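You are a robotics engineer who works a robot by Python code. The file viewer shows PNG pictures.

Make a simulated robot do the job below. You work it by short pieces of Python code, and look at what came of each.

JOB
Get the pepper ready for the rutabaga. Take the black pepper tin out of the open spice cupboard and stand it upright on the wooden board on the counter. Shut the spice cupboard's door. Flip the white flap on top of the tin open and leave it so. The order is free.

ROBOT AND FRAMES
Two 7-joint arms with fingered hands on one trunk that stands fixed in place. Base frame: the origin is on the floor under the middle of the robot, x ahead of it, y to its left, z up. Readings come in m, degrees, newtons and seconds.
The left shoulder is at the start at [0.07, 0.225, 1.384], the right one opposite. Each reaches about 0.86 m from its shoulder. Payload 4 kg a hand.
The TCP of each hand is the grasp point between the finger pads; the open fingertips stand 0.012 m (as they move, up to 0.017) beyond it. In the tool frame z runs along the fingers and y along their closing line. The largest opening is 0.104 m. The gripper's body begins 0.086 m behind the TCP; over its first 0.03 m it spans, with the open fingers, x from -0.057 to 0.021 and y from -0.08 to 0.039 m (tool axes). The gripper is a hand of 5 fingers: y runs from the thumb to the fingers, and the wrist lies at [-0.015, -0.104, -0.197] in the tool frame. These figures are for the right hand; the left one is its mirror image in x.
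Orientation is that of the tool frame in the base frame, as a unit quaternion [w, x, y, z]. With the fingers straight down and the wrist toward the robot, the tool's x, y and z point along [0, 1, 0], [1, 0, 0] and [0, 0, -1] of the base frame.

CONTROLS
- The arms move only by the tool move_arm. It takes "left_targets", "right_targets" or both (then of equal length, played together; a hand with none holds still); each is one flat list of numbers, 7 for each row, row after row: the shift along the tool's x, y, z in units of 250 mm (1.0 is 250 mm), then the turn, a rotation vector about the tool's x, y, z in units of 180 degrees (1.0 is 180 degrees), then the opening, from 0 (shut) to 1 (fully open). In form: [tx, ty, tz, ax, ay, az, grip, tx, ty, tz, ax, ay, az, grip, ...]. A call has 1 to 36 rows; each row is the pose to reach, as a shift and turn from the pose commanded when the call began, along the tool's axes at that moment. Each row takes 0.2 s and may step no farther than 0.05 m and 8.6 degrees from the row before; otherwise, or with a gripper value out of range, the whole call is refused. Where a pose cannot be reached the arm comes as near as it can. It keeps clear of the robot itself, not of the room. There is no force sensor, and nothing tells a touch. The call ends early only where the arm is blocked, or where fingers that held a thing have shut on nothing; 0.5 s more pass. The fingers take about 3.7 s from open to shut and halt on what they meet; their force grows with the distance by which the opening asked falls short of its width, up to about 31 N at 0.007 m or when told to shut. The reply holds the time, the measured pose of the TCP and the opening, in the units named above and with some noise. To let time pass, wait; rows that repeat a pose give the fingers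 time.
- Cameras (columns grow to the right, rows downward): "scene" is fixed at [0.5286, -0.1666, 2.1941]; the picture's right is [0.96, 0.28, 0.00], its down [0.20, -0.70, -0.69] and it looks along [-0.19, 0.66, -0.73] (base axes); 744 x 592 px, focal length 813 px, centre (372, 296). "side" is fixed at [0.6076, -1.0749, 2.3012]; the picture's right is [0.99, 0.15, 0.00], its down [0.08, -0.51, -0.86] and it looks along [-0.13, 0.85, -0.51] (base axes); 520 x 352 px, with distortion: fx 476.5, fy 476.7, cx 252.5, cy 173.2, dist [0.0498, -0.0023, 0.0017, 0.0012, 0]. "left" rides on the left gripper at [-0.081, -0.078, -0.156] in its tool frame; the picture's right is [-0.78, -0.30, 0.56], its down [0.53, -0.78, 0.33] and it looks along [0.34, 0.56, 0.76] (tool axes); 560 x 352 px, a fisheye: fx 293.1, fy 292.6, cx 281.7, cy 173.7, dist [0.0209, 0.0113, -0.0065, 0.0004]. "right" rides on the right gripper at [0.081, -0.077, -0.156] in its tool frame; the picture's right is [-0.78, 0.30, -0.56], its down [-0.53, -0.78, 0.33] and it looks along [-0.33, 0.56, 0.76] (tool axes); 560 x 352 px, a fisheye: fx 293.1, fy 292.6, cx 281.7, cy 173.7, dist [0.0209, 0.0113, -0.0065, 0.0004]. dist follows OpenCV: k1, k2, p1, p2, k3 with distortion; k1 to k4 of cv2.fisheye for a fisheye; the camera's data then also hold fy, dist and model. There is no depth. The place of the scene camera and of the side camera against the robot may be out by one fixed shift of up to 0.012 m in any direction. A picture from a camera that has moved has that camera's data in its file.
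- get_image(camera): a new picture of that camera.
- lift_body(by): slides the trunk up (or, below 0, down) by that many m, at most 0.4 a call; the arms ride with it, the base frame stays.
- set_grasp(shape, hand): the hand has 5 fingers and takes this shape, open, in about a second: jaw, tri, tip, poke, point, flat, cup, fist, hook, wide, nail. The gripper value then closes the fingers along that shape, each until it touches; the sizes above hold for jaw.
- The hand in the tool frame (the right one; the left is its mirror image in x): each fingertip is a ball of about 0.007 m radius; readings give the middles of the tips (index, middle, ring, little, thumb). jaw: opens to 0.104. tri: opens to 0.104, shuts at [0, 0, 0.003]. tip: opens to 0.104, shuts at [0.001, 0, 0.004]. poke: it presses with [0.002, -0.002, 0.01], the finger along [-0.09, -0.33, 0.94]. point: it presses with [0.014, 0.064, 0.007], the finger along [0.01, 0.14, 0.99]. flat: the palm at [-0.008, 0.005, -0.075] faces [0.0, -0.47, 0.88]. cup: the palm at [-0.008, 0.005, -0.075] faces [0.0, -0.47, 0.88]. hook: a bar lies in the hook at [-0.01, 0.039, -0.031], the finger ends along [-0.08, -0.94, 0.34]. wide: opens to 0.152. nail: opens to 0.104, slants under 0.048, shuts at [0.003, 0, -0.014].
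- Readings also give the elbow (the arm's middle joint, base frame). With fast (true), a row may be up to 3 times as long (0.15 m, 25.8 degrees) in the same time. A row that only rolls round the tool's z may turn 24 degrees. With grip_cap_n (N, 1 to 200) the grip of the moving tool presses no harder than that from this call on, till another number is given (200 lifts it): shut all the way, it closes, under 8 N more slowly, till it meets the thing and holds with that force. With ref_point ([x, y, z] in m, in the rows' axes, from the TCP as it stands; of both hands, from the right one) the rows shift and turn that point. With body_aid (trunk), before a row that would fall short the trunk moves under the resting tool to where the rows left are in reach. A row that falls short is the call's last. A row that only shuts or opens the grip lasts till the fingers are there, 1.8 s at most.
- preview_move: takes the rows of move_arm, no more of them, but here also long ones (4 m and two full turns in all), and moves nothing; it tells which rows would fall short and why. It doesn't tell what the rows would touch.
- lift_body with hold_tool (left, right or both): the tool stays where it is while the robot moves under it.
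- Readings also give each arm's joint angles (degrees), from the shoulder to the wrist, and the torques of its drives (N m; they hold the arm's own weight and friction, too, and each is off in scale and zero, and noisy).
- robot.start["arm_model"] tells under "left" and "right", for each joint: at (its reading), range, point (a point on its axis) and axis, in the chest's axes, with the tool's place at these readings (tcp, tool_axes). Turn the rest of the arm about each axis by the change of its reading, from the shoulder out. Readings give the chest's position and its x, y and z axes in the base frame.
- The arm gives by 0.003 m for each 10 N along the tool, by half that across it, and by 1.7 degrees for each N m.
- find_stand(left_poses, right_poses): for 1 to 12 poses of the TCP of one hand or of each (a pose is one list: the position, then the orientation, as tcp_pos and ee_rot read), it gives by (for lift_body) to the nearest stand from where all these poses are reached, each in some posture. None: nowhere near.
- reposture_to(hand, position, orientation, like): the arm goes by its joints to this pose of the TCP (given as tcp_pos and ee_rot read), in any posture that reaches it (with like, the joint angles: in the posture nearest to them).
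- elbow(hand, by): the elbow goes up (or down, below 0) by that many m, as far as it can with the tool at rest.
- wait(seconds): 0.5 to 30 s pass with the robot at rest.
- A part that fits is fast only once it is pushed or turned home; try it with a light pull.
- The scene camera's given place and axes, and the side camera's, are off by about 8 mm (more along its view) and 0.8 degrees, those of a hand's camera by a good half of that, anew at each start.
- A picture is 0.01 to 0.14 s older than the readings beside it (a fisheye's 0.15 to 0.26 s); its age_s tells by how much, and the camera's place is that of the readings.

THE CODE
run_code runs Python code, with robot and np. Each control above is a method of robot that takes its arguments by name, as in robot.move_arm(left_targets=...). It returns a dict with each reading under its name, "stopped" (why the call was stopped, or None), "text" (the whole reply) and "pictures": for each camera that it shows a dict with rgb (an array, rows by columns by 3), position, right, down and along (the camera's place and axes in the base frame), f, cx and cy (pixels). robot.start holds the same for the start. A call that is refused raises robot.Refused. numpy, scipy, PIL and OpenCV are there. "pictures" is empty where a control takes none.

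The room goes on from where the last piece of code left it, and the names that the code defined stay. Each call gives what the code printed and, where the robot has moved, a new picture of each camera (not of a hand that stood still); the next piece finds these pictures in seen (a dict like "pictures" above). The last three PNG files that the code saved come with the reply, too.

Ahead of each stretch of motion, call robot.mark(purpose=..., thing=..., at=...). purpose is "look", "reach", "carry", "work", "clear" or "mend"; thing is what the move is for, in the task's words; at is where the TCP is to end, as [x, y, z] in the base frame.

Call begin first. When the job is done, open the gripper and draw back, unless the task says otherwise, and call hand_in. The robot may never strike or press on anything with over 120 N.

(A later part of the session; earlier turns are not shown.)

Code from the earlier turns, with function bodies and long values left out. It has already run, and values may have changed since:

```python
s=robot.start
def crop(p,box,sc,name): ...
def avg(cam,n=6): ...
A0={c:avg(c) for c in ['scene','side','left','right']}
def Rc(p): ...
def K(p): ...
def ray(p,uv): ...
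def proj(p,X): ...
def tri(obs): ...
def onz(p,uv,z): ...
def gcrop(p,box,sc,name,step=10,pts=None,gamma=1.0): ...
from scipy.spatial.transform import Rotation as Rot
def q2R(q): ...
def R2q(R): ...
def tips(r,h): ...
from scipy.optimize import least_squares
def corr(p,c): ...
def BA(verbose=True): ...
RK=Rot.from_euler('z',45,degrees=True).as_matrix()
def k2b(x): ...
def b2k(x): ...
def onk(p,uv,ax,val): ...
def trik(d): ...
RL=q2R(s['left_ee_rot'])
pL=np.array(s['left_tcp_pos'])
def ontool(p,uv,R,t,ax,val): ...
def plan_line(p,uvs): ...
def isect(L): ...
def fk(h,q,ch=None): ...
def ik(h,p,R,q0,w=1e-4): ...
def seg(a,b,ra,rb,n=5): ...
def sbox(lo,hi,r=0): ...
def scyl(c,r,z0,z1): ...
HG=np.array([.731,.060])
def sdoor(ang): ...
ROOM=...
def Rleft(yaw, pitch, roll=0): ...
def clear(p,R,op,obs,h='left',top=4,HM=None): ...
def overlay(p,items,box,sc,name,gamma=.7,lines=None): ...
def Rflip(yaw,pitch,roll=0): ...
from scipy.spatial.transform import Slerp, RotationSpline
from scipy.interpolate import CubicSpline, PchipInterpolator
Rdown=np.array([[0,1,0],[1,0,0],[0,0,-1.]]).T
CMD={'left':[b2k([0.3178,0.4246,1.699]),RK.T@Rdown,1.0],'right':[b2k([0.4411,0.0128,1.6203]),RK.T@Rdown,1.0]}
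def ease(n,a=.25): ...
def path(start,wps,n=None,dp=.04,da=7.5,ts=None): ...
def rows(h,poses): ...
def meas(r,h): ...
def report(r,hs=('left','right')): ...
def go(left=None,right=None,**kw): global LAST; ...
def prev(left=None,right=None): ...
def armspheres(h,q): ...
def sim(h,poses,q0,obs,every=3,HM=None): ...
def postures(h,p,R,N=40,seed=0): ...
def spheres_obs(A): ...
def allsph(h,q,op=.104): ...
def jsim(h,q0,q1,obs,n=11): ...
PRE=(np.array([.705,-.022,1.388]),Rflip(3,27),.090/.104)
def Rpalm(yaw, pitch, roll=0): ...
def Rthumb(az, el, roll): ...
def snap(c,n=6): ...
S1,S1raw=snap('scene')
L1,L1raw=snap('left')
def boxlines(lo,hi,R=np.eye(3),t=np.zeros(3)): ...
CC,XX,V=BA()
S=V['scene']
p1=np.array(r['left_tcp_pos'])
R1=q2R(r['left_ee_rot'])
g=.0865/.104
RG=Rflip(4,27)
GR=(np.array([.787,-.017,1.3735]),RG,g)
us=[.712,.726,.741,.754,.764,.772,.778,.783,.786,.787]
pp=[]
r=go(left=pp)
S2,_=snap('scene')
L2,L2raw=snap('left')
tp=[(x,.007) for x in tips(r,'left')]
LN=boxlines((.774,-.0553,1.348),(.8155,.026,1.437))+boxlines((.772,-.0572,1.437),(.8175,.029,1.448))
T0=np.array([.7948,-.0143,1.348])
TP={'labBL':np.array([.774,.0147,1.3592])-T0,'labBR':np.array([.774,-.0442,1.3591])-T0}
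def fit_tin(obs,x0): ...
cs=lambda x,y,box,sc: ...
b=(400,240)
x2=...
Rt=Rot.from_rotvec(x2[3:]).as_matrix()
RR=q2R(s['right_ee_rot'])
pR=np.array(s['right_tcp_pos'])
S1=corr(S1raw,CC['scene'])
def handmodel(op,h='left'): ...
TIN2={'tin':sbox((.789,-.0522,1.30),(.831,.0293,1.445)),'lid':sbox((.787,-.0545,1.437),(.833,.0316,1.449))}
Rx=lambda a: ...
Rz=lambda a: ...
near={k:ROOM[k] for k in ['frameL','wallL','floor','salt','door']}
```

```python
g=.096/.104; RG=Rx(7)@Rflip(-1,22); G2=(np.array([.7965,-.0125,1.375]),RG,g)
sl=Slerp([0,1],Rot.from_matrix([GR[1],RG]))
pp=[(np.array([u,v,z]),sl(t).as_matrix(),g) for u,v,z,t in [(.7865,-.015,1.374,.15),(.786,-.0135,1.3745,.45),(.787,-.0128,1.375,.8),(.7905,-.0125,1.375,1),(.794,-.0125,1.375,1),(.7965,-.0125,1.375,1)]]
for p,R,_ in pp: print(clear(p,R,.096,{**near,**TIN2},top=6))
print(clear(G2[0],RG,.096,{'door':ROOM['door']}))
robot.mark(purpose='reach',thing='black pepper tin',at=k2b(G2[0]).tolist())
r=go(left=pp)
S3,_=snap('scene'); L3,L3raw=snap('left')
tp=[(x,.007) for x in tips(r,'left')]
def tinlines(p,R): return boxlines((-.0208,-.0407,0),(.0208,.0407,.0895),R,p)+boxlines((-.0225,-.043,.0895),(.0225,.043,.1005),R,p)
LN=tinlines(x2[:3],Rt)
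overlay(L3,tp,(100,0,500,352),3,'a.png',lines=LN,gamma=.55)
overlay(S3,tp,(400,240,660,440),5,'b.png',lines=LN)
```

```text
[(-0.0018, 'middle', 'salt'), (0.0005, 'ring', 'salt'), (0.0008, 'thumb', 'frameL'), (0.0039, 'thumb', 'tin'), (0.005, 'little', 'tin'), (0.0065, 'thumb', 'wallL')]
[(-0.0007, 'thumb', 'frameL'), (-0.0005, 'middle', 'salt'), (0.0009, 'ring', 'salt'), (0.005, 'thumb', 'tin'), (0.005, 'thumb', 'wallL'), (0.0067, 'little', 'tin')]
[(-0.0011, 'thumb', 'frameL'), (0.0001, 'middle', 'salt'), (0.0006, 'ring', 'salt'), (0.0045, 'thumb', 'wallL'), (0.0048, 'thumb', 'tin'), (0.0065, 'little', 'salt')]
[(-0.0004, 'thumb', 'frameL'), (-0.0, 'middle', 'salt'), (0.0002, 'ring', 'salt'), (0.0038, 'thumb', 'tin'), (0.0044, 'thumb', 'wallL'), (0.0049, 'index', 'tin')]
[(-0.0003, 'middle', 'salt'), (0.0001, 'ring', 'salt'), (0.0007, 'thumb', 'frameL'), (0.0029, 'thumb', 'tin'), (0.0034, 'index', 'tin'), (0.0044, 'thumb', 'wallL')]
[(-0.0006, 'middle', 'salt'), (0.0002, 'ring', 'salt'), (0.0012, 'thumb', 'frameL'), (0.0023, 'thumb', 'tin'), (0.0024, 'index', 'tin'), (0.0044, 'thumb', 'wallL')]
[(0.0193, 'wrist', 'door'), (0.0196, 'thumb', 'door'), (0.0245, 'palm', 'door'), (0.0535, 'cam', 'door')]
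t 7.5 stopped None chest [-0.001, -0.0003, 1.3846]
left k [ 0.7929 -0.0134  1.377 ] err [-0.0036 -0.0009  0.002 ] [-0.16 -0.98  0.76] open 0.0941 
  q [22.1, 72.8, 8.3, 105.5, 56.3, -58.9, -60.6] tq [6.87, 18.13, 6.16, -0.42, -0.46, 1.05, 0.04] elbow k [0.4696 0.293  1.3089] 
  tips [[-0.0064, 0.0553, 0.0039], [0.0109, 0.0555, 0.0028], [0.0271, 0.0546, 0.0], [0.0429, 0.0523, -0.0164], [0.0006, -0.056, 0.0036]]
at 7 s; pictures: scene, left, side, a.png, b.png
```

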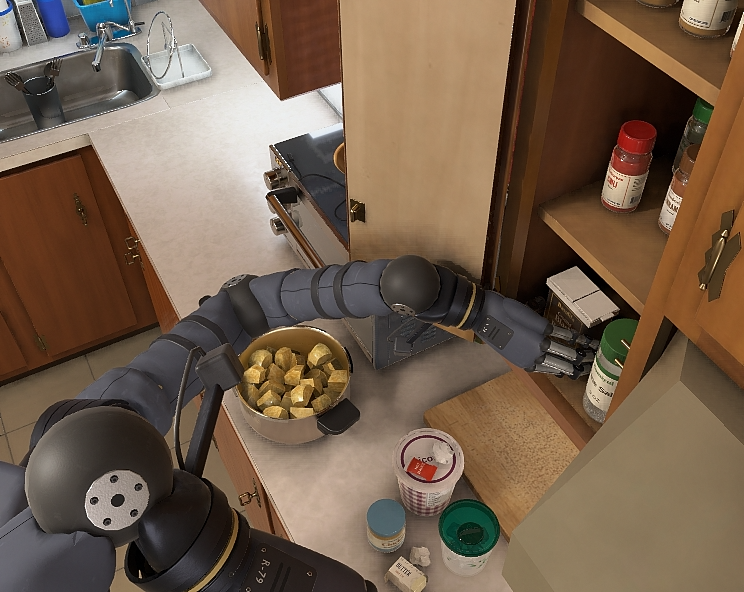

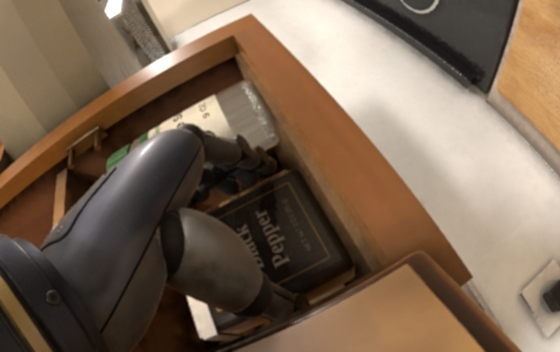

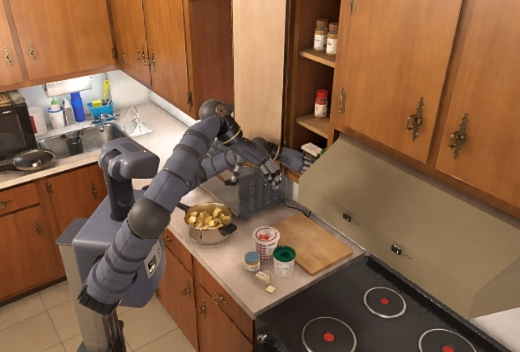

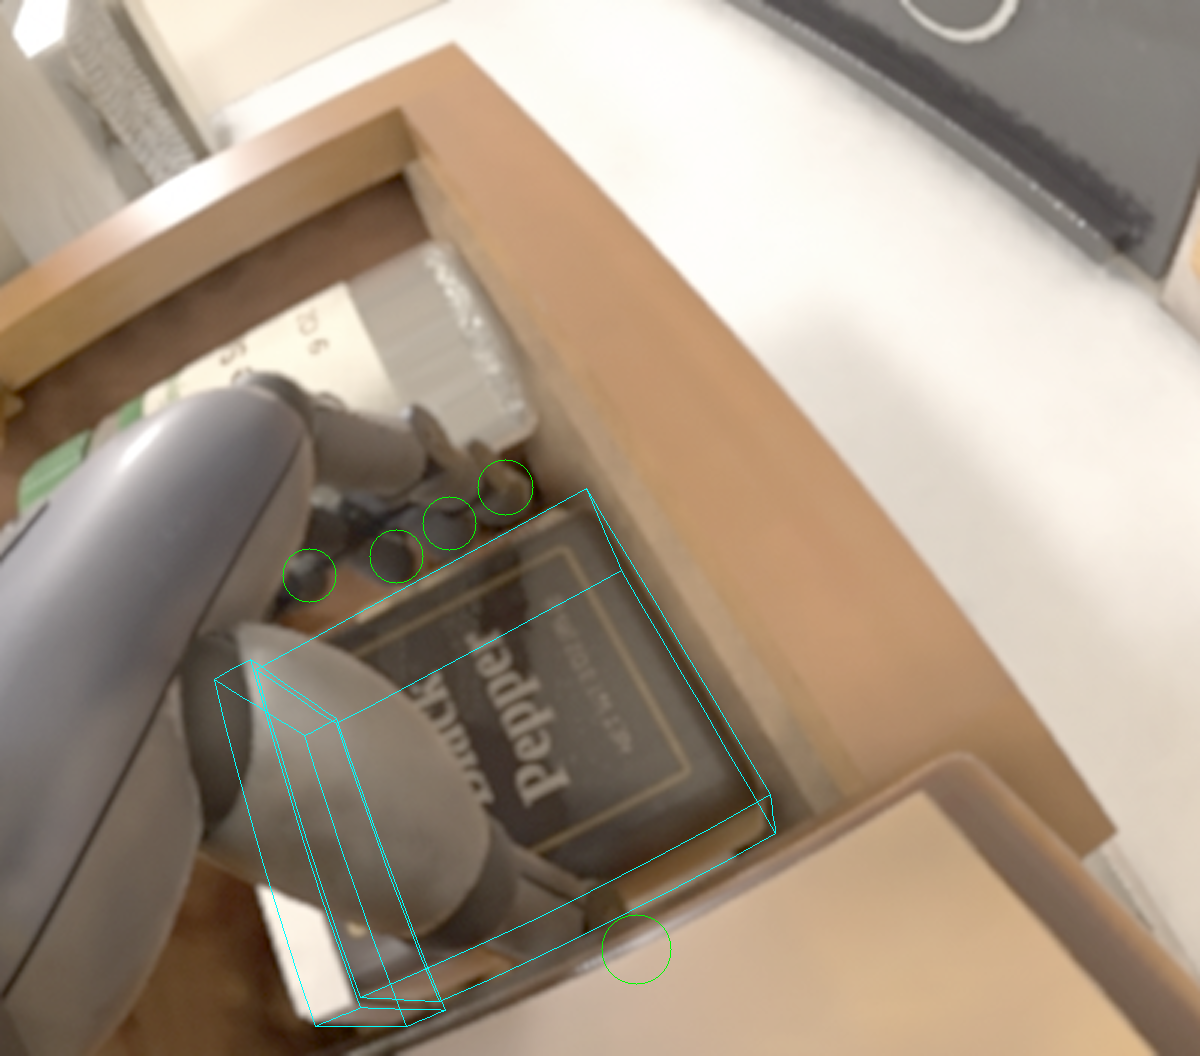

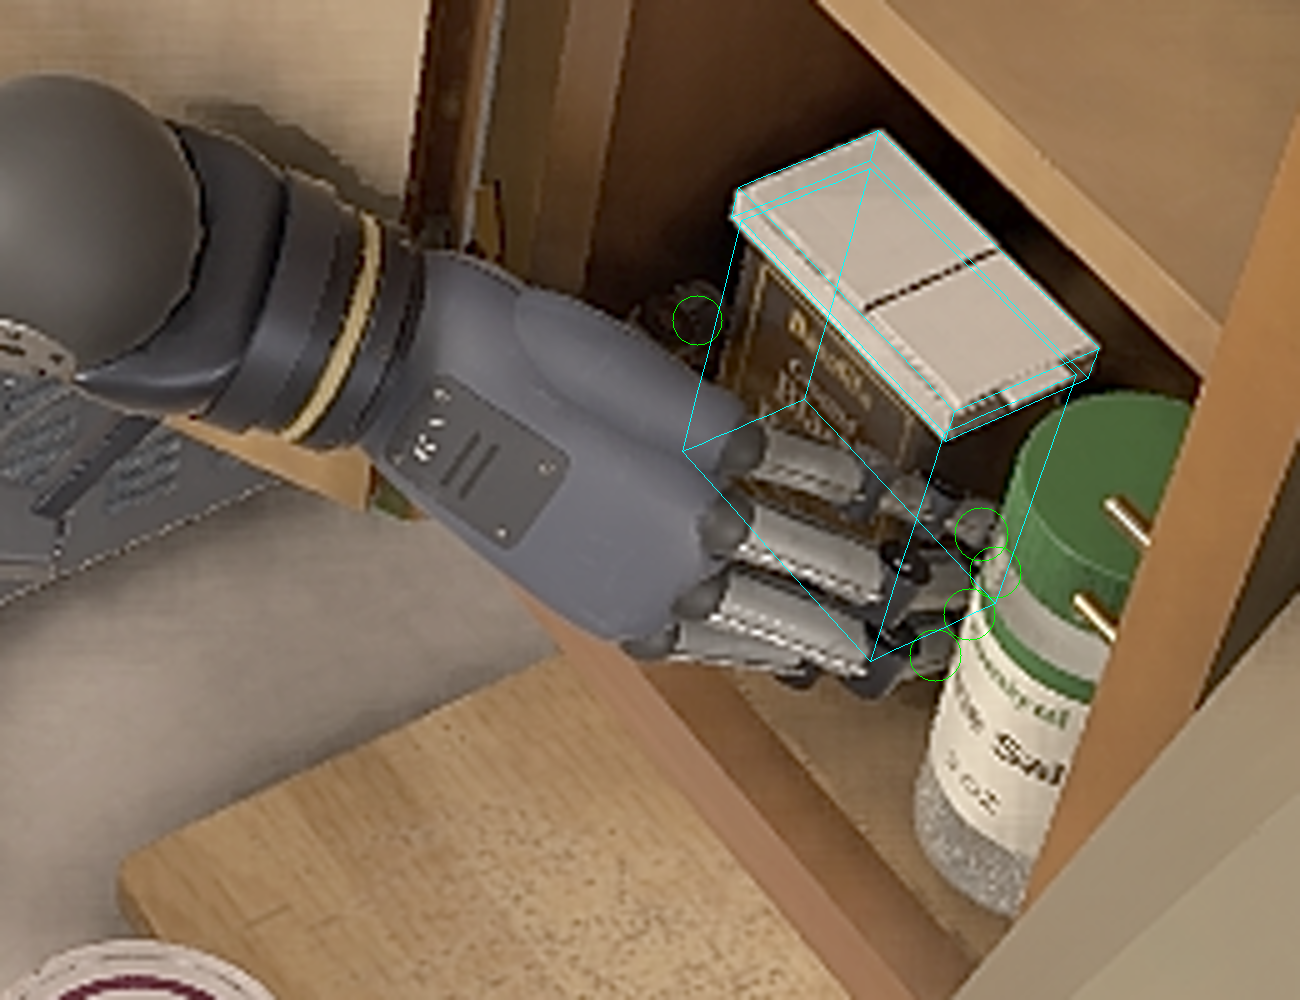

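```python
print(r['text'])
def mount(p,t,R): return (p['position']-t)@R, R.T@Rc(p)
ML=mount(A0['left'],k2b(b2k([0.3178,0.4246,1.699])),Rdown); MR=mount(A0['right'],np.array([0.4411,0.0128,1.6203]),Rdown)
print(ML,MR)
def pose_from_cam(praw,M):
    R=Rc(praw)@M[1].T; return b2k(praw['position']-R@M[0]),RK.T@R
for nm,raw,c in [('L1',L1raw,PRE),('L2',L2raw,GR),('L3',L3raw,G2)]:
    p,R=pose_from_cam(raw,ML); print(nm,p-c[0],np.degrees(Rot.from_matrix(R@c[1].T).as_rotvec()).round(2))
R3,R3raw=snap('right'); p,R=pose_from_cam(R3raw,MR); print('right',p-CMD['right'][0],np.degrees(Rot.from_matrix(R@CMD['right'][1].T).as_rotvec()).round(2))
D3,_=snap('side')
gcrop(D3,(200,110,340,210),8,'a.png',10,gamma=.6)
gcrop(S3,(330,240,560,390),5,'b.png',10,gamma=.45)
print((b2k(tips(r,'left'))-x2[:3])@Rt)
```

```text
time_s: 7.5
left_tcp_pos: [0.5701, 0.5512, 1.377]
left_ee_rot: [-0.261, 0.774, 0.283, 0.503]
left_opening: 0.0941
left_shape: jaw
left_fingertips: [[-0.0064, 0.0553, 0.0039], [0.0109, 0.0555, 0.0028], [0.0271, 0.0546, 0.0], [0.0429, 0.0523, -0.0164], [0.0006, -0.056, 0.0036]]
left_joint angles: [22.1, 72.8, 8.3, 105.5, 56.3, -58.9, -60.6]
left_joint torques: [6.87, 18.13, 6.16, -0.42, -0.46, 1.05, 0.04]
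left_elbow: [0.1249, 0.5392, 1.3089]
right_tcp_pos: [0.4408, 0.0104, 1.6216]
right_ee_rot: [0.0, 0.707, 0.707, 0.0]
right_opening: 0.1038
right_shape: jaw
right_fingertips: [[0.0058, 0.0579, 0.0031], [-0.0108, 0.0587, 0.0037], [-0.0286, 0.0586, 0.0004], [-0.0428, 0.0569, -0.0193], [0.0002, -0.0594, 0.0022]]
right_joint angles: [148.9, 8.7, -90.9, 67.1, -70.8, 100.5, -120.0]
right_joint torques: [9.53, 1.31, 2.91, -3.18, -0.75, -0.53, 0.06]
right_elbow: [0.2419, -0.256, 1.6657]
left joints allow a turn about the tool's z of: [180.0, -120.0]
trunk travel left (down, up): [-0.879, 0.061]
chest position: [-0.001, -0.0003, 1.3846]
chest axes: [[1.0, 0.0, 0.001], [0.0, 1.0, 0.0009], [-0.001, -0.0009, 1.0]]
(array([-0.0814, -0.0759, -0.1544]), array([[-0.7775,  0.5333,  0.3333],
       [-0.2948, -0.7772,  0.5559],
       [ 0.5556,  0.334 ,  0.7615]])) (array([ 0.0819, -0.0775, -0.1565]), array([[-0.776 , -0.5354, -0.3333],
       [ 0.2968, -0.7763,  0.5562],
       [-0.5565,  0.3327,  0.7613]]))
L1 [ 0.0016 -0.      0.0006] [-0.09 -0.18  0.14]
L2 [-0.0003  0.0008  0.0004] [-0.1   0.06  0.3 ]
L3 [-0.0032 -0.0002  0.0031] [-0.07 -0.99  0.75]
right [-0.0015 -0.0003  0.0007] [-0.02 -0.07 -0.02]
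[[-0.016  -0.0559  0.0164]
 [-0.0113 -0.0581  0.033 ]
 [-0.0087 -0.0591  0.0492]
 [-0.019  -0.0592  0.0696]
 [-0.0136  0.0538  0.0362]]
at 7 s; pictures: a.png, b.png
```

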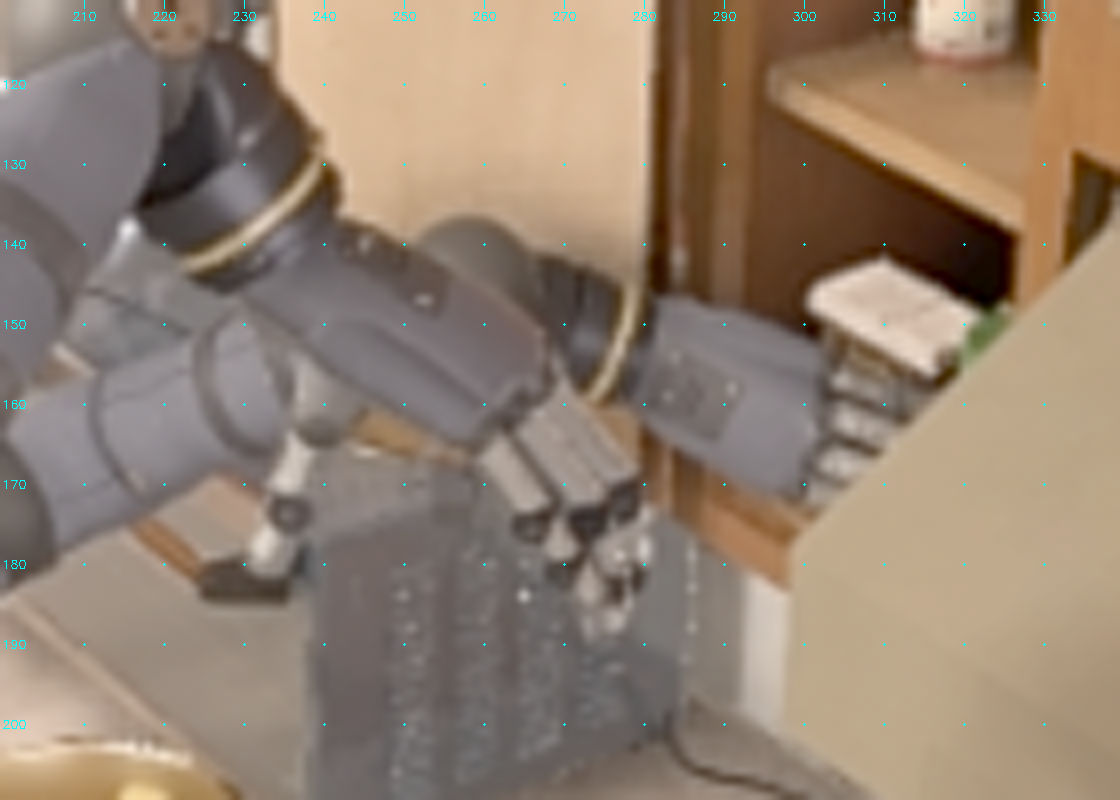

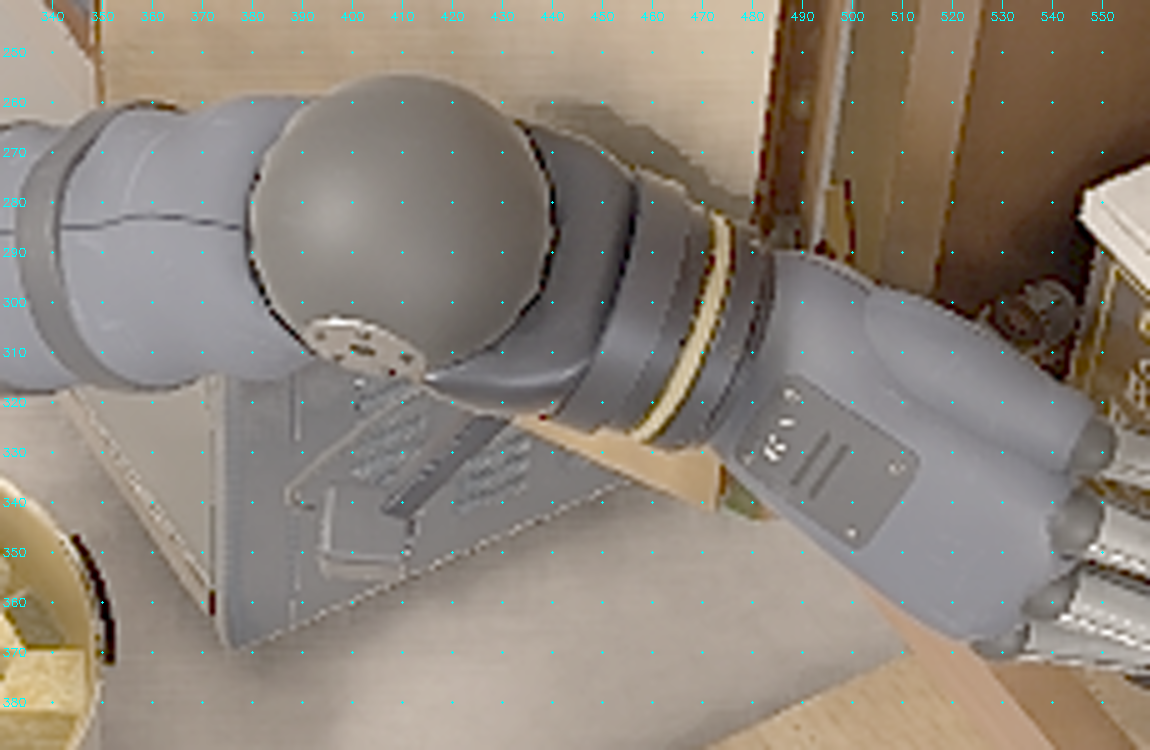

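```python
RG=Rx(7)@Rflip(2,22); G3=(np.array([.7975,-.0125,1.375]),RG,g)
pp=[(np.array([.796,-.0125,1.375]),Rx(7)@Rflip(1,22),g),G3,(G3[0],RG,0.0)]
robot.mark(purpose='reach',thing='black pepper tin',at=k2b(G3[0]).tolist())
r=go(left=pp,grip_cap_n=18)
S4,_=snap('scene'); L4,L4raw=snap('left')
tp=[(x,.007) for x in tips(r,'left')]
overlay(L4,tp,(100,0,500,352),3,'a.png',lines=LN,gamma=.55)
overlay(S4,tp,(400,240,660,440),5,'b.png',lines=LN,gamma=.55)
print(r['text'][:300])
```

```text
t 9.7 stopped None chest [0.001, -0.0011, 1.3847]
left k [ 0.7975 -0.0129  1.3757] err [-0.     -0.0004  0.0007] [0.16 0.28 0.02] open 0.0774 
  q [25.3, 72.9, 4.8, 105.3, 53.7, -60.4, -57.5] tq [7.38, 17.49, 6.61, 1.3, -0.32, 1.03, -0.02] elbow k [0.4757 0.2912 1.3071] 
  tips [[-0.0055, 0.0443, 0.0037], [0.0107, 0.0426, 0.0038], [0.0279, 0.0401, -0.0002], [0.0429, 0.0397, -0.0122], [-0.0008, -0.0485, 0.0031]]
time_s: 9.7
left_tcp_pos: [0.573, 0.5548, 1.3757]
left_ee_rot: [-0.27, 0.773, 0.298, 0.491]
left_opening: 0.0774
left_shape: jaw
left_fingertips: [[-0.0055, 0.0443, 0.0037], [0.0107, 0.0426, 0.0038], [0.0279, 0.0401, -0.0002], [0.0429, 0.0397, -0.0122], [-0.0008, -0.0485, 0.0031]]
left_joint angles:
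at 10 s; pictures: scene, left, side, a.png, b.png
```

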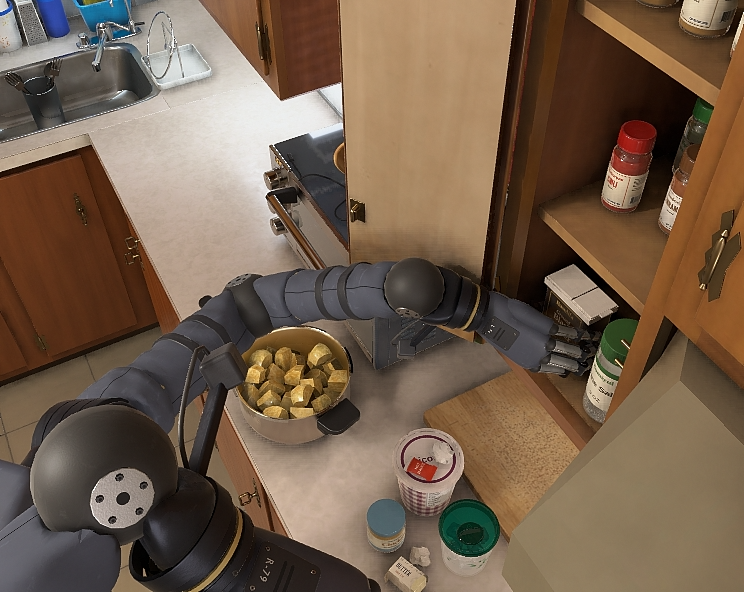

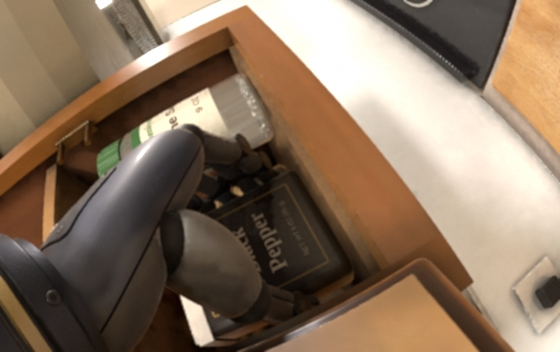

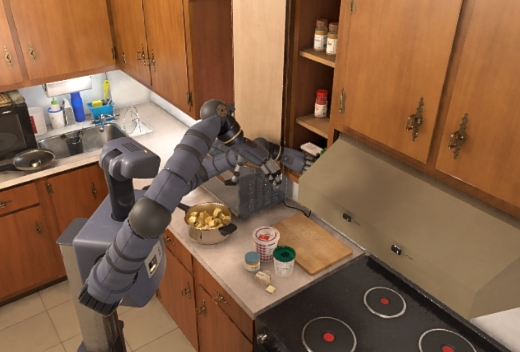

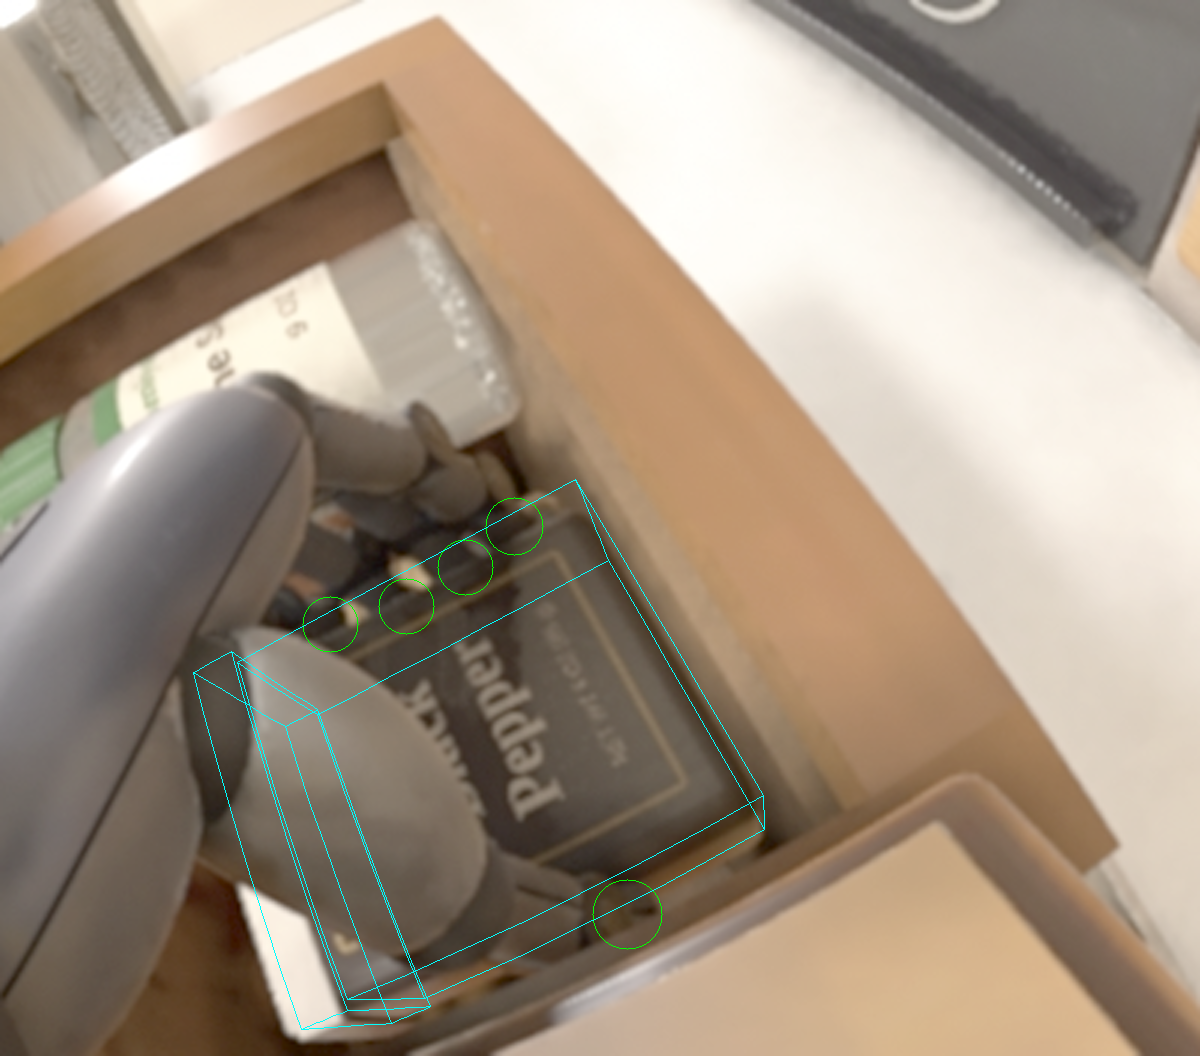

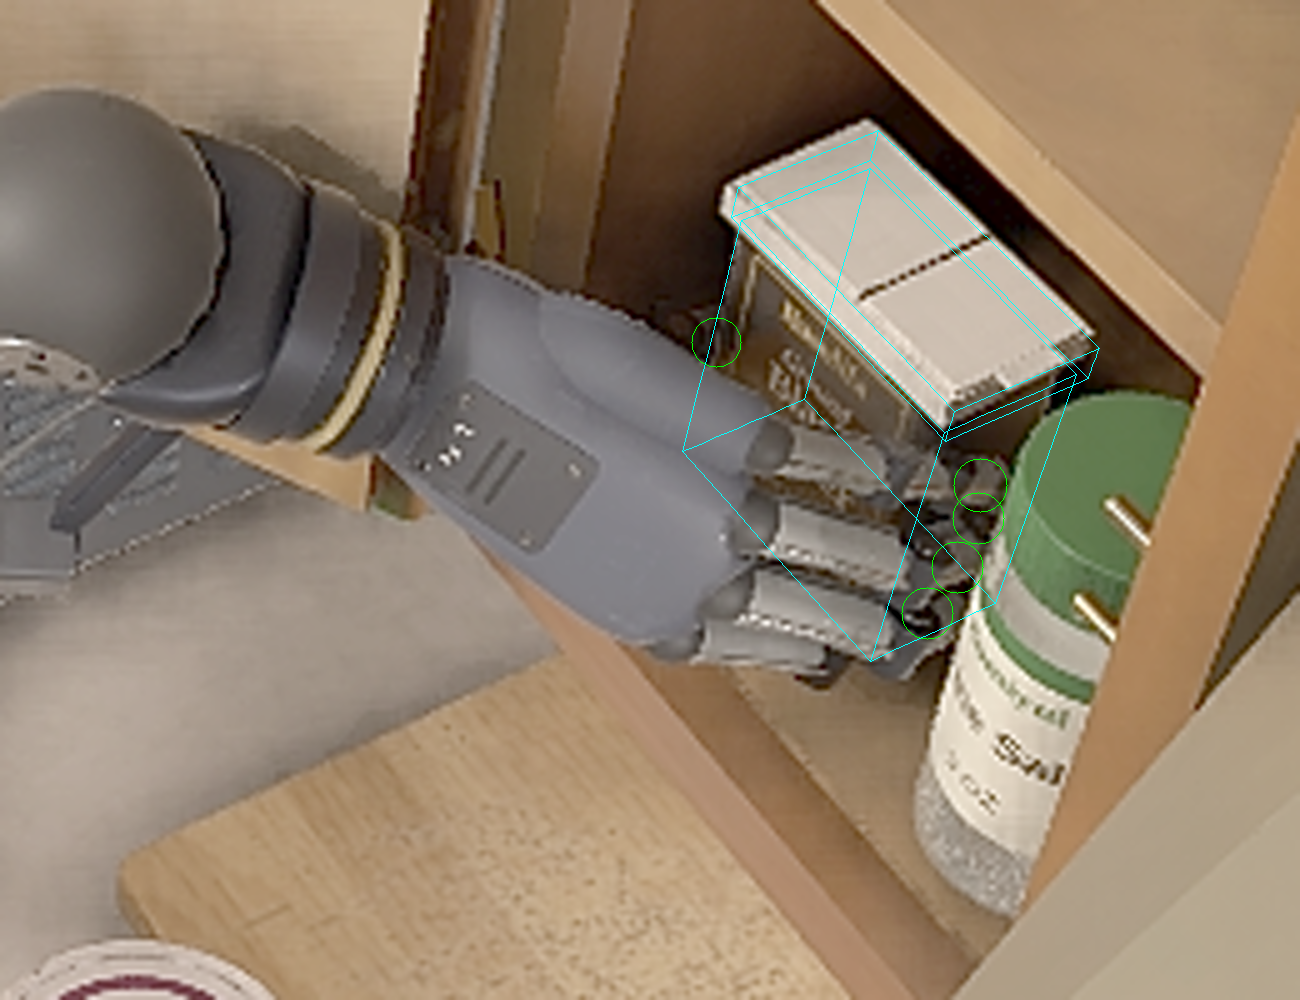

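```python
b=(400,240)
x4=fit_tin([(S4,'BLt',cs(867,118,b,5)),(S4,'BRt',cs(1097,332,b,5)),(S4,'FRb',cs(940,429,b,5)),(S4,'FLb',cs(719,210,b,5)),(S4,'hF',cs(857,299,b,5)),(S4,'hB',cs(989,236,b,5)),
 (L4,'labBL',cs(685,784,(100,0),3)),(L4,'labBR',cs(555,553,(100,0),3))],x2)
Rt=Rot.from_rotvec(x4[3:]).as_matrix()
print((b2k(tips(r,'left'))-x4[:3])@Rt)
IH=(RG.T@(x4[:3]-G3[0]),RG.T@Rt)   # tin in hand
def hand_for_tin(p,R): Rh=R@IH[1].T; return np.array(p)-Rh@IH[0],Rh,0.0
def sdoor(ang):
    a=np.radians(270-ang); e=np.array([np.cos(a),np.sin(a)]); n=np.array([e[1],-e[0]])
    b=sbox((0,-.018,1.333),(.21,.008,2.2))
    return lambda X:b(np.c_[(X[:,:2]-HG)@e,(X[:,:2]-HG)@n,X[:,2]])
ROOM['door']=sdoor(145)
TF=np.array([.565,-.07,1.215]); RTF=Rz(-42)
FL=hand_for_tin(TF,RTF)
ex=[(np.array(p),RG,0.0) for p in [(.797,-.0145,1.378),(.794,-.017,1.383),(.786,-.0178,1.386),(.774,-.0185,1.387),(.758,-.0205,1.387),(.738,-.022,1.387),(.714,-.024,1.387)]]
sl=Slerp([0,1],Rot.from_matrix([RG,FL[1]]))
Wp=np.array([(.714,-.024,1.387),(.665,-.032,1.378),(.605,-.05,1.335),FL[0]]); fp=CubicSpline([0,.22,.56,1],Wp,bc_type='natural')
n2=14; tt=1-(1-np.arange(1,n2+1)/n2)**1.6
lp=ex+[(fp(t),sl(np.clip(t,0,1)**1.3).as_matrix(),0.0) for t in tt]
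q=sim('left',lp,r['left_joint angles'],ROOM,2,HM=handmodel(.077))
THB=np.array([0,-.0595,.0023])
def thumb_pose(sv,h,R,Tp=TF,Tr=RTF,du=0): return (Tp+Tr@np.array([du,-sv,h])-R@THB,R,1.0)
RTH=Rthumb(48,-10,0); SB=thumb_pose(.095,.090,RTH)
qr0=np.array(r['right_joint angles']); qr1,e=ik('right',k2b(SB[0]),RK@RTH,np.array([55,0,-72,95,15,45,40.])); print(qr1.round(0),e)
jsim('right',qr0,qr1,ROOM)
```

```text
tin [ 0.8124 -0.0093  1.3476] ypr [ 1.5 -0.2 -0.5] res [ 0.   0.2 -0.5 -0.2  0.2 -0.3  0.5  0.   0.2  0.1 -0.5  0.6 -0.1 -0.1 -0.   0.3]
[[-0.0132 -0.0464  0.0158]
 [-0.007  -0.0467  0.0309]
 [-0.0041 -0.0465  0.0485]
 [-0.0095 -0.0486  0.0668]
 [-0.0128  0.045   0.0327]]
0 [ 0.797 -0.014  1.378] [ 26.  73.   4. 105.  54. -61. -57.] e0.000 elb [0.47 0.29 1.31] [(0.0011, 'middle', 'salt')] (0.023, 'door')
2 [ 0.786 -0.018  1.386] [ 27.  73.   4. 107.  53. -63. -56.] e0.000 elb [0.48 0.29 1.31] [(0.0013, 'middle', 'salt')] (0.028, 'door')
4 [ 0.758 -0.02   1.387] [ 22.  73.   9. 113.  52. -66. -52.] e0.000 elb [0.47 0.3  1.31] [(0.0065, 'thumb', 'frameL')] (0.041, 'door')
6 [ 0.714 -0.024  1.387] [ 18.  71.  16. 122.  50. -72. -48.] e0.000 elb [0.47 0.3  1.29] [(0.0198, 'thumb', 'door')] (0.064, 'door')
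8 [ 0.665 -0.032  1.378] [ 11.  66.  25. 131.  54. -76. -51.] e0.000 elb [0.45 0.29 1.26] [(0.0504, 'thumb', 'door')] (0.085, 'door')
10 [ 0.628 -0.042  1.358] [  6.  59.  32. 136.  59. -77. -58.] e0.000 elb [0.44 0.29 1.23] [(0.0827, 'thumb', 'door')] (0.104, 'door')
12 [ 0.6   -0.051  1.329] [ -0.  52.  37. 139.  64. -75. -68.] e0.000 elb [0.41 0.29 1.19] [(0.1063, 'thumb', 'door')] (0.121, 'door')
14 [ 0.581 -0.057  1.3  ] [ -6.  46.  40. 140.  71. -72. -79.] e0.000 elb [0.38 0.29 1.16] [(0.125, 'thumb', 'floor')] (0.126, 'pot')
16 [ 0.567 -0.06   1.273] [-10.  41.  41. 139.  77. -71. -90.] e0.000 elb [0.35 0.29 1.15] [(0.125, 'wrist', 'door')] (0.125, 'door')
18 [ 0.557 -0.061  1.253] [-13.  38.  41. 137.  82. -71. -99.] e0.000 elb [0.33 0.29 1.14] [(0.1171, 'wrist', 'door')] (0.117, 'door')
20 [ 0.552 -0.062  1.242] [ -14.   37.   41.  136.   84.  -71. -103.] e0.000 elb [0.32 0.29 1.13] [(0.1131, 'wrist', 'door')] (0.113, 'door')
[ 55.   1. -68.  79.  20.  39.  43.] 1.4156422597863226e-06
0.0 [ 0.321 -0.303  1.62 ] dev 0.00 [(0.1389, 'index', 'hood')] (0.256, 'hood')
0.1 [ 0.363 -0.262  1.561] dev 0.00 [(0.1005, 'index', 'hood')] (0.199, 'hood')
0.2 [ 0.39  -0.217  1.519] dev 0.02 [(0.0767, 'cam', 'hood')] (0.156, 'hood')
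0.3 [ 0.41  -0.177  1.492] dev 0.04 [(0.0375, 'cam', 'hood')] (0.125, 'hood')
0.4 [ 0.425 -0.146  1.476] dev 0.06 [(0.0126, 'cam', 'hood')] (0.101, 'hood')
0.5 [ 0.44  -0.127  1.467] dev 0.07 [(0.0058, 'cam', 'hood')] (0.084, 'hood')
0.6 [ 0.454 -0.12   1.456] dev 0.07 [(0.0547, 'cam', 'hood')] (0.073, 'hood')
0.7 [ 0.468 -0.121  1.442] dev 0.06 [(0.0735, 'wrist', 'hood')] (0.08, 'hood')
0.8 [ 0.48  -0.126  1.421] dev 0.05 [(0.0855, 'palm', 'hood')] (0.115, 'hood')
0.9 [ 0.49  -0.135  1.395] dev 0.03 [(0.0792, 'palm', 'hood')] (0.164, 'hood')
1.0 [ 0.496 -0.146  1.364] dev 0.00 [(0.0735, 'ring', 'hood')] (0.215, 'hood')
at 10 s; pictures: none, as the robot has not moved
```

```python
TF=np.array([.575,-.085,1.21]); RTF=Rz(-42); FL=hand_for_tin(TF,RTF)
sl=Slerp([0,1],Rot.from_matrix([RG,FL[1]]))
Wp=np.array([(.714,-.024,1.387),(.668,-.034,1.376),(.612,-.056,1.33),FL[0]]); fp=CubicSpline([0,.22,.56,1],Wp,bc_type='natural')
n2=17; tt=1-(1-np.arange(1,n2+1)/n2)**1.8
lp=ex+[(fp(t),sl(np.clip(t,0,1)**1.2).as_matrix(),0.0) for t in tt]
q=sim('left',lp,r['left_joint angles'],ROOM,2,HM=handmodel(.077))
SB=thumb_pose(.085,.088,RTH,TF,RTF); qr1,e=ik('right',k2b(SB[0]),RK@RTH,qr1); print(qr1.round(0))
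tl=np.linspace(0,1,201); dense=[]
f0=fk('right',qr0); off=CMD['right'][0]-b2k(f0[0])
for t in tl:
    qq=qr0*(1-t)+qr1*t; qq[3]+=24*np.sin(np.pi*t); qq[1]+=8*np.sin(np.pi*t)
    p,R,_=fk('right',qq); dense.append((b2k(p)+off*(1-t),RK.T@R,1.0))
def resample(dense,n):
    P=np.array([d[0] for d in dense]); Rs=Rot.from_matrix([d[1] for d in dense])
    c=np.r_[0,np.cumsum(np.hypot(np.linalg.norm(np.diff(P,axis=0),axis=1)/.05,np.degrees((Rs[1:]*Rs[:-1].inv()).magnitude())/8.6))]; c/=c[-1]
    e=np.clip(ease(n),0,1); sl=Slerp(c,Rs); G=[d[2] for d in dense]
    return [(np.array([np.interp(x,c,P[:,k]) for k in range(3)]),sl(x).as_matrix(),float(np.interp(x,c,G))) for x in e]
rp=resample(dense,len(lp)); rp[-1]=SB
def steps(h,ps):
    ps=[CMD[h]]+list(ps); return max(np.linalg.norm(a[0]-b[0]) for a,b in zip(ps,ps[1:])),max(np.degrees(Rot.from_matrix(a[1].T@b[1]).magnitude()) for a,b in zip(ps,ps[1:]))
print(steps('right',rp),steps('left',lp))
sim('right',rp,qr0,ROOM,2)
def handsph(h,pose,op):
    A=np.concatenate(list(handmodel(op,h).values())); return np.c_[A[:,:3]@pose[1].T+pose[0],A[:,3]]
def tinobs(pose):
    p=pose[0]+pose[1]@IH[0]; R=pose[1]@IH[1]; f=sbox((-.0225,-.047,0),(.0225,.043,.1005)); return lambda X:f((X-p)@R)
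print([clear(b_[0],b_[1],.104,{'L':spheres_obs(handsph('left',a_,.077)),'tin':tinobs(a_)},'right',top=1)[0] for a_,b_ in zip(lp,rp)])
prev(left=lp,right=rp)
```

```text
0 [ 0.797 -0.014  1.378] [ 26.  73.   4. 105.  54. -61. -57.] e0.000 elb [0.47 0.29 1.31] [(0.0011, 'middle', 'salt')] (0.023, 'door')
2 [ 0.786 -0.018  1.386] [ 27.  73.   4. 107.  53. -63. -56.] e0.000 elb [0.48 0.29 1.31] [(0.0013, 'middle', 'salt')] (0.028, 'door')
4 [ 0.758 -0.02   1.387] [ 22.  73.   9. 113.  52. -66. -52.] e0.000 elb [0.47 0.3  1.31] [(0.0065, 'thumb', 'frameL')] (0.041, 'door')
6 [ 0.714 -0.024  1.387] [ 18.  71.  16. 122.  50. -72. -48.] e0.000 elb [0.47 0.3  1.29] [(0.0198, 'thumb', 'door')] (0.064, 'door')
8 [ 0.672 -0.033  1.377] [ 12.  66.  25. 130.  54. -75. -52.] e0.000 elb [0.45 0.29 1.26] [(0.0462, 'thumb', 'door')] (0.082, 'door')
10 [ 0.639 -0.044  1.358] [  6.  60.  30. 134.  59. -75. -59.] e0.000 elb [0.44 0.29 1.23] [(0.0749, 'thumb', 'door')] (0.097, 'door')
12 [ 0.614 -0.055  1.333] [  1.  54.  34. 137.  63. -73. -67.] e0.000 elb [0.42 0.29 1.2 ] [(0.0971, 'thumb', 'floor')] (0.112, 'door')
14 [ 0.596 -0.063  1.307] [ -4.  49.  36. 138.  68. -71. -76.] e0.000 elb [0.39 0.29 1.18] [(0.1104, 'thumb', 'floor')] (0.119, 'door')
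16 [ 0.583 -0.069  1.282] [ -7.  45.  37. 137.  73. -69. -85.] e0.000 elb [0.37 0.29 1.16] [(0.1232, 'thumb', 'floor')] (0.122, 'door')
18 [ 0.573 -0.073  1.262] [-10.  43.  37. 136.  77. -68. -92.] e0.000 elb [0.35 0.29 1.15] [(0.1209, 'wrist', 'door')] (0.12, 'door')
20 [ 0.566 -0.075  1.247] [-12.  41.  37. 135.  80. -67. -98.] e0.000 elb [0.34 0.29 1.14] [(0.1165, 'wrist', 'door')] (0.116, 'door')
22 [ 0.563 -0.077  1.239] [ -13.   40.   37.  135.   82.  -67. -102.] e0.000 elb [0.34 0.29 1.14] [(0.1139, 'wrist', 'door')] (0.114, 'door')
23 [ 0.562 -0.077  1.237] [ -13.   40.   37.  134.   82.  -67. -102.] e0.000 elb [0.34 0.29 1.14] [(0.1135, 'wrist', 'door')] (0.113, 'door')
[ 56.  -0. -69.  73.  20.  43.  45.]
(np.float64(0.04431854196922073), np.float64(15.582742271792759)) (np.float64(0.02408318915758461), np.float64(3.6961872691122757))
0 [ 0.324 -0.299  1.611] [ 148.    9.  -91.   68.  -70.  100. -118.] e0.000 elb [-0.01 -0.35  1.66] [(0.1356, 'index', 'hood')] (0.25, 'hood')
2 [ 0.337 -0.276  1.569] [ 143.   10.  -90.   72.  -65.   97. -110.] e0.000 elb [ 0.   -0.37  1.65] [(0.1239, 'index', 'hood')] (0.223, 'hood')
4 [ 0.343 -0.229  1.505] [136.  11. -89.  79. -55.  91. -95.] e0.000 elb [ 0.02 -0.4   1.62] [(0.1222, 'index', 'hood')] (0.192, 'hood')
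6 [ 0.333 -0.167  1.452] [127.  12. -89.  87. -42.  82. -77.] e0.000 elb [ 0.04 -0.43  1.58] [(0.0978, 'cam', 'hood')] (0.173, 'hood')
8 [ 0.321 -0.117  1.432] [119.  13. -90.  92. -27.  74. -61.] e0.000 elb [ 0.05 -0.45  1.54] [(0.0785, 'cam', 'hood')] (0.16, 'hood')
10 [ 0.323 -0.087  1.434] [112.  13. -91.  94. -12.  68. -47.] e0.000 elb [ 0.07 -0.46  1.5 ] [(0.0763, 'cam', 'hood')] (0.148, 'hood')
12 [ 0.343 -0.077  1.441] [105.  12. -92.  93.   3.  64. -33.] e0.000 elb [ 0.08 -0.47  1.47] [(0.1088, 'cam', 'hood')] (0.132, 'hood')
14 [ 0.378 -0.083  1.444] [ 97.  10. -93.  90.  17.  61. -20.] e0.000 elb [ 0.09 -0.47  1.43] [(0.1204, 'wrist', 'hood')] (0.12, 'hood')
16 [ 0.421 -0.1    1.434] [ 90.   8. -93.  86.  31.  59.  -7.] e0.000 elb [ 0.11 -0.46  1.38] [(0.1162, 'wrist', 'hood')] (0.127, 'hood')
18 [ 0.465 -0.123  1.409] [ 83.   5. -94.  80.  43.  57.   7.] e0.000 elb [ 0.11 -0.45  1.34] [(0.0941, 'palm', 'hood')] (0.156, 'hood')
20 [ 0.495 -0.142  1.38 ] [ 77.   3. -94.  76.  52.  56.  18.] e0.000 elb [ 0.12 -0.44  1.31] [(0.0705, 'little', 'hood')] (0.188, 'hood')
22 [ 0.51  -0.152  1.361] [ 74.   2. -94.  73.  56.  55.  24.] e0.000 elb [ 0.12 -0.43  1.29] [(0.0681, 'ring', 'hood')] (0.209, 'hood')
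23 [ 0.513 -0.154  1.357] [ 74.   2. -94.  73.  57.  55.  25.] e0.000 elb [ 0.12 -0.43  1.29] [(0.0677, 'ring', 'hood')] (0.213, 'hood')
[(0.433, 'cam', 'L'), (0.4178, 'cam', 'L'), (0.3962, 'thumb', 'L'), (0.3645, 'thumb', 'L'), (0.3279, 'thumb', 'L'), (0.29, 'thumb', 'L'), (0.2525, 'thumb', 'L'), (0.2267, 'thumb', 'L'), (0.2062, 'thumb', 'L'), (0.1897, 'thumb', 'L'), (0.1776, 'thumb', 'L'), (0.1669, 'thumb', 'L'), (0.1572, 'thumb', 'L'), (0.1414, 'thumb', 'L'), (0.1204, 'thumb', 'L'), (0.1028, 'thumb', 'L'), (0.0888, 'thumb', 'L'), (0.0752, 'thumb', 'L'), (0.0569, 'thumb', 'tin'), (0.0451, 'thumb', 'tin'), (0.0384, 'thumb', 'tin'), (0.0337, 'thumb', 'L'), (0.0291, 'thumb', 'L'), (0.027, 'thumb', 'L')]
right hand would fall short: row 16 (row 16: the arm would meet the robot's body; short by 0.018 m and 275.0 degrees; another posture of the arm reaches the last pose; with body_aid the robot looks for a place from which the rows are in reach)
left fingertips at the last pose, as now bent (base frame): [[0.457, 0.3, 1.225], [0.463, 0.299, 1.241], [0.466, 0.299, 1.258], [0.46, 0.297, 1.277], [0.452, 0.391, 1.242]]
right fingertips at the last pose, as now bent (base frame): [[0.465, 0.252, 1.416], [0.482, 0.254, 1.417], [0.499, 0.251, 1.417], [0.515, 0.233, 1.413], [0.471, 0.261, 1.299]]
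at 10 s; pictures: scene, side
```

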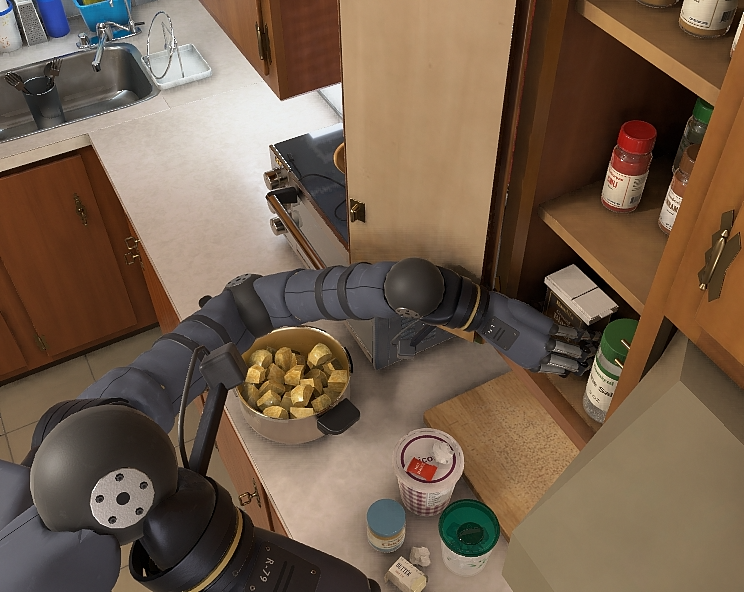

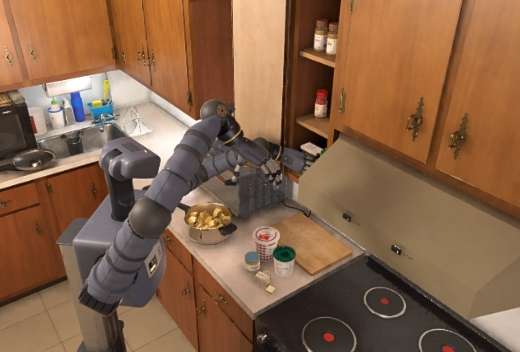

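```python
HMr=handmodel(.104,'right'); LO={'L':spheres_obs(handsph('left',FL,.077)),'tin':tinobs(FL)}
nothumb={k:v for k,v in HMr.items() if k!='thumb'}
for az in (48,58):
 for roll in (110,125,140):
  for el in (-10,):
    R=Rthumb(az,el,roll); SB=thumb_pose(.085,.088,R,TF,RTF)
    rp=path(CMD['right'],[SB]); fl=[thumb_pose(a,h,R,TF,RTF) for a,h in [(.0515,.088),(.05,.105),(.03,.125),(0,.135)]]
    q=qr0.copy()
    for p_,R_,_ in rp: q,e=ik('right',k2b(p_),RK@R_,q)
    print(az,roll,el,len(rp),q.round(0),round(e,3),min(clear(p_,R_,.104,ROOM,'right',top=1)[0] for p_,R_,_ in rp),min(clear(p_,R_,.104,{**LO,**ROOM},'right',top=1,HM=nothumb)[0] for p_,R_,_ in fl))
    print('   ',robot.preview_move(right_targets=rows('right',rp+fl))['text'].split('\n')[0])
```

```text
48 110 -10 14 [  94.    3. -101.  100. -158.   55.    2.] 0.0 (0.0367, 'index', 'hood') (0.046, 'little', 'tin')
    every row is in reach
48 125 -10 14 [ 102.    2. -104.   98. -138.   50.    6.] 0.0 (0.0487, 'index', 'hood') (0.035, 'little', 'tin')
    every row is in reach
48 140 -10 15 [ 110.   -1. -109.   95. -115.   42.    5.] 0.0 (0.0506, 'cam', 'hood') (0.0186, 'little', 'tin')
    every row is in reach
58 110 -10 14 [  89.    6.  -95.   96. -154.   42.  -13.] 0.0 (0.03, 'index', 'hood') (0.0479, 'palm', 'tin')
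    every row is in reach
58 125 -10 14 [  98.    4. -101.   94. -132.   40.  -11.] 0.0 (0.0427, 'index', 'hood') (0.0381, 'little', 'tin')
    every row is in reach
58 140 -10 14 [ 108.    1. -108.   90. -105.   35.  -16.] 0.0 (0.0316, 'cam', 'hood') (0.0116, 'cam', 'hood')
    every row is in reach
at 10 s; pictures: scene, side
```

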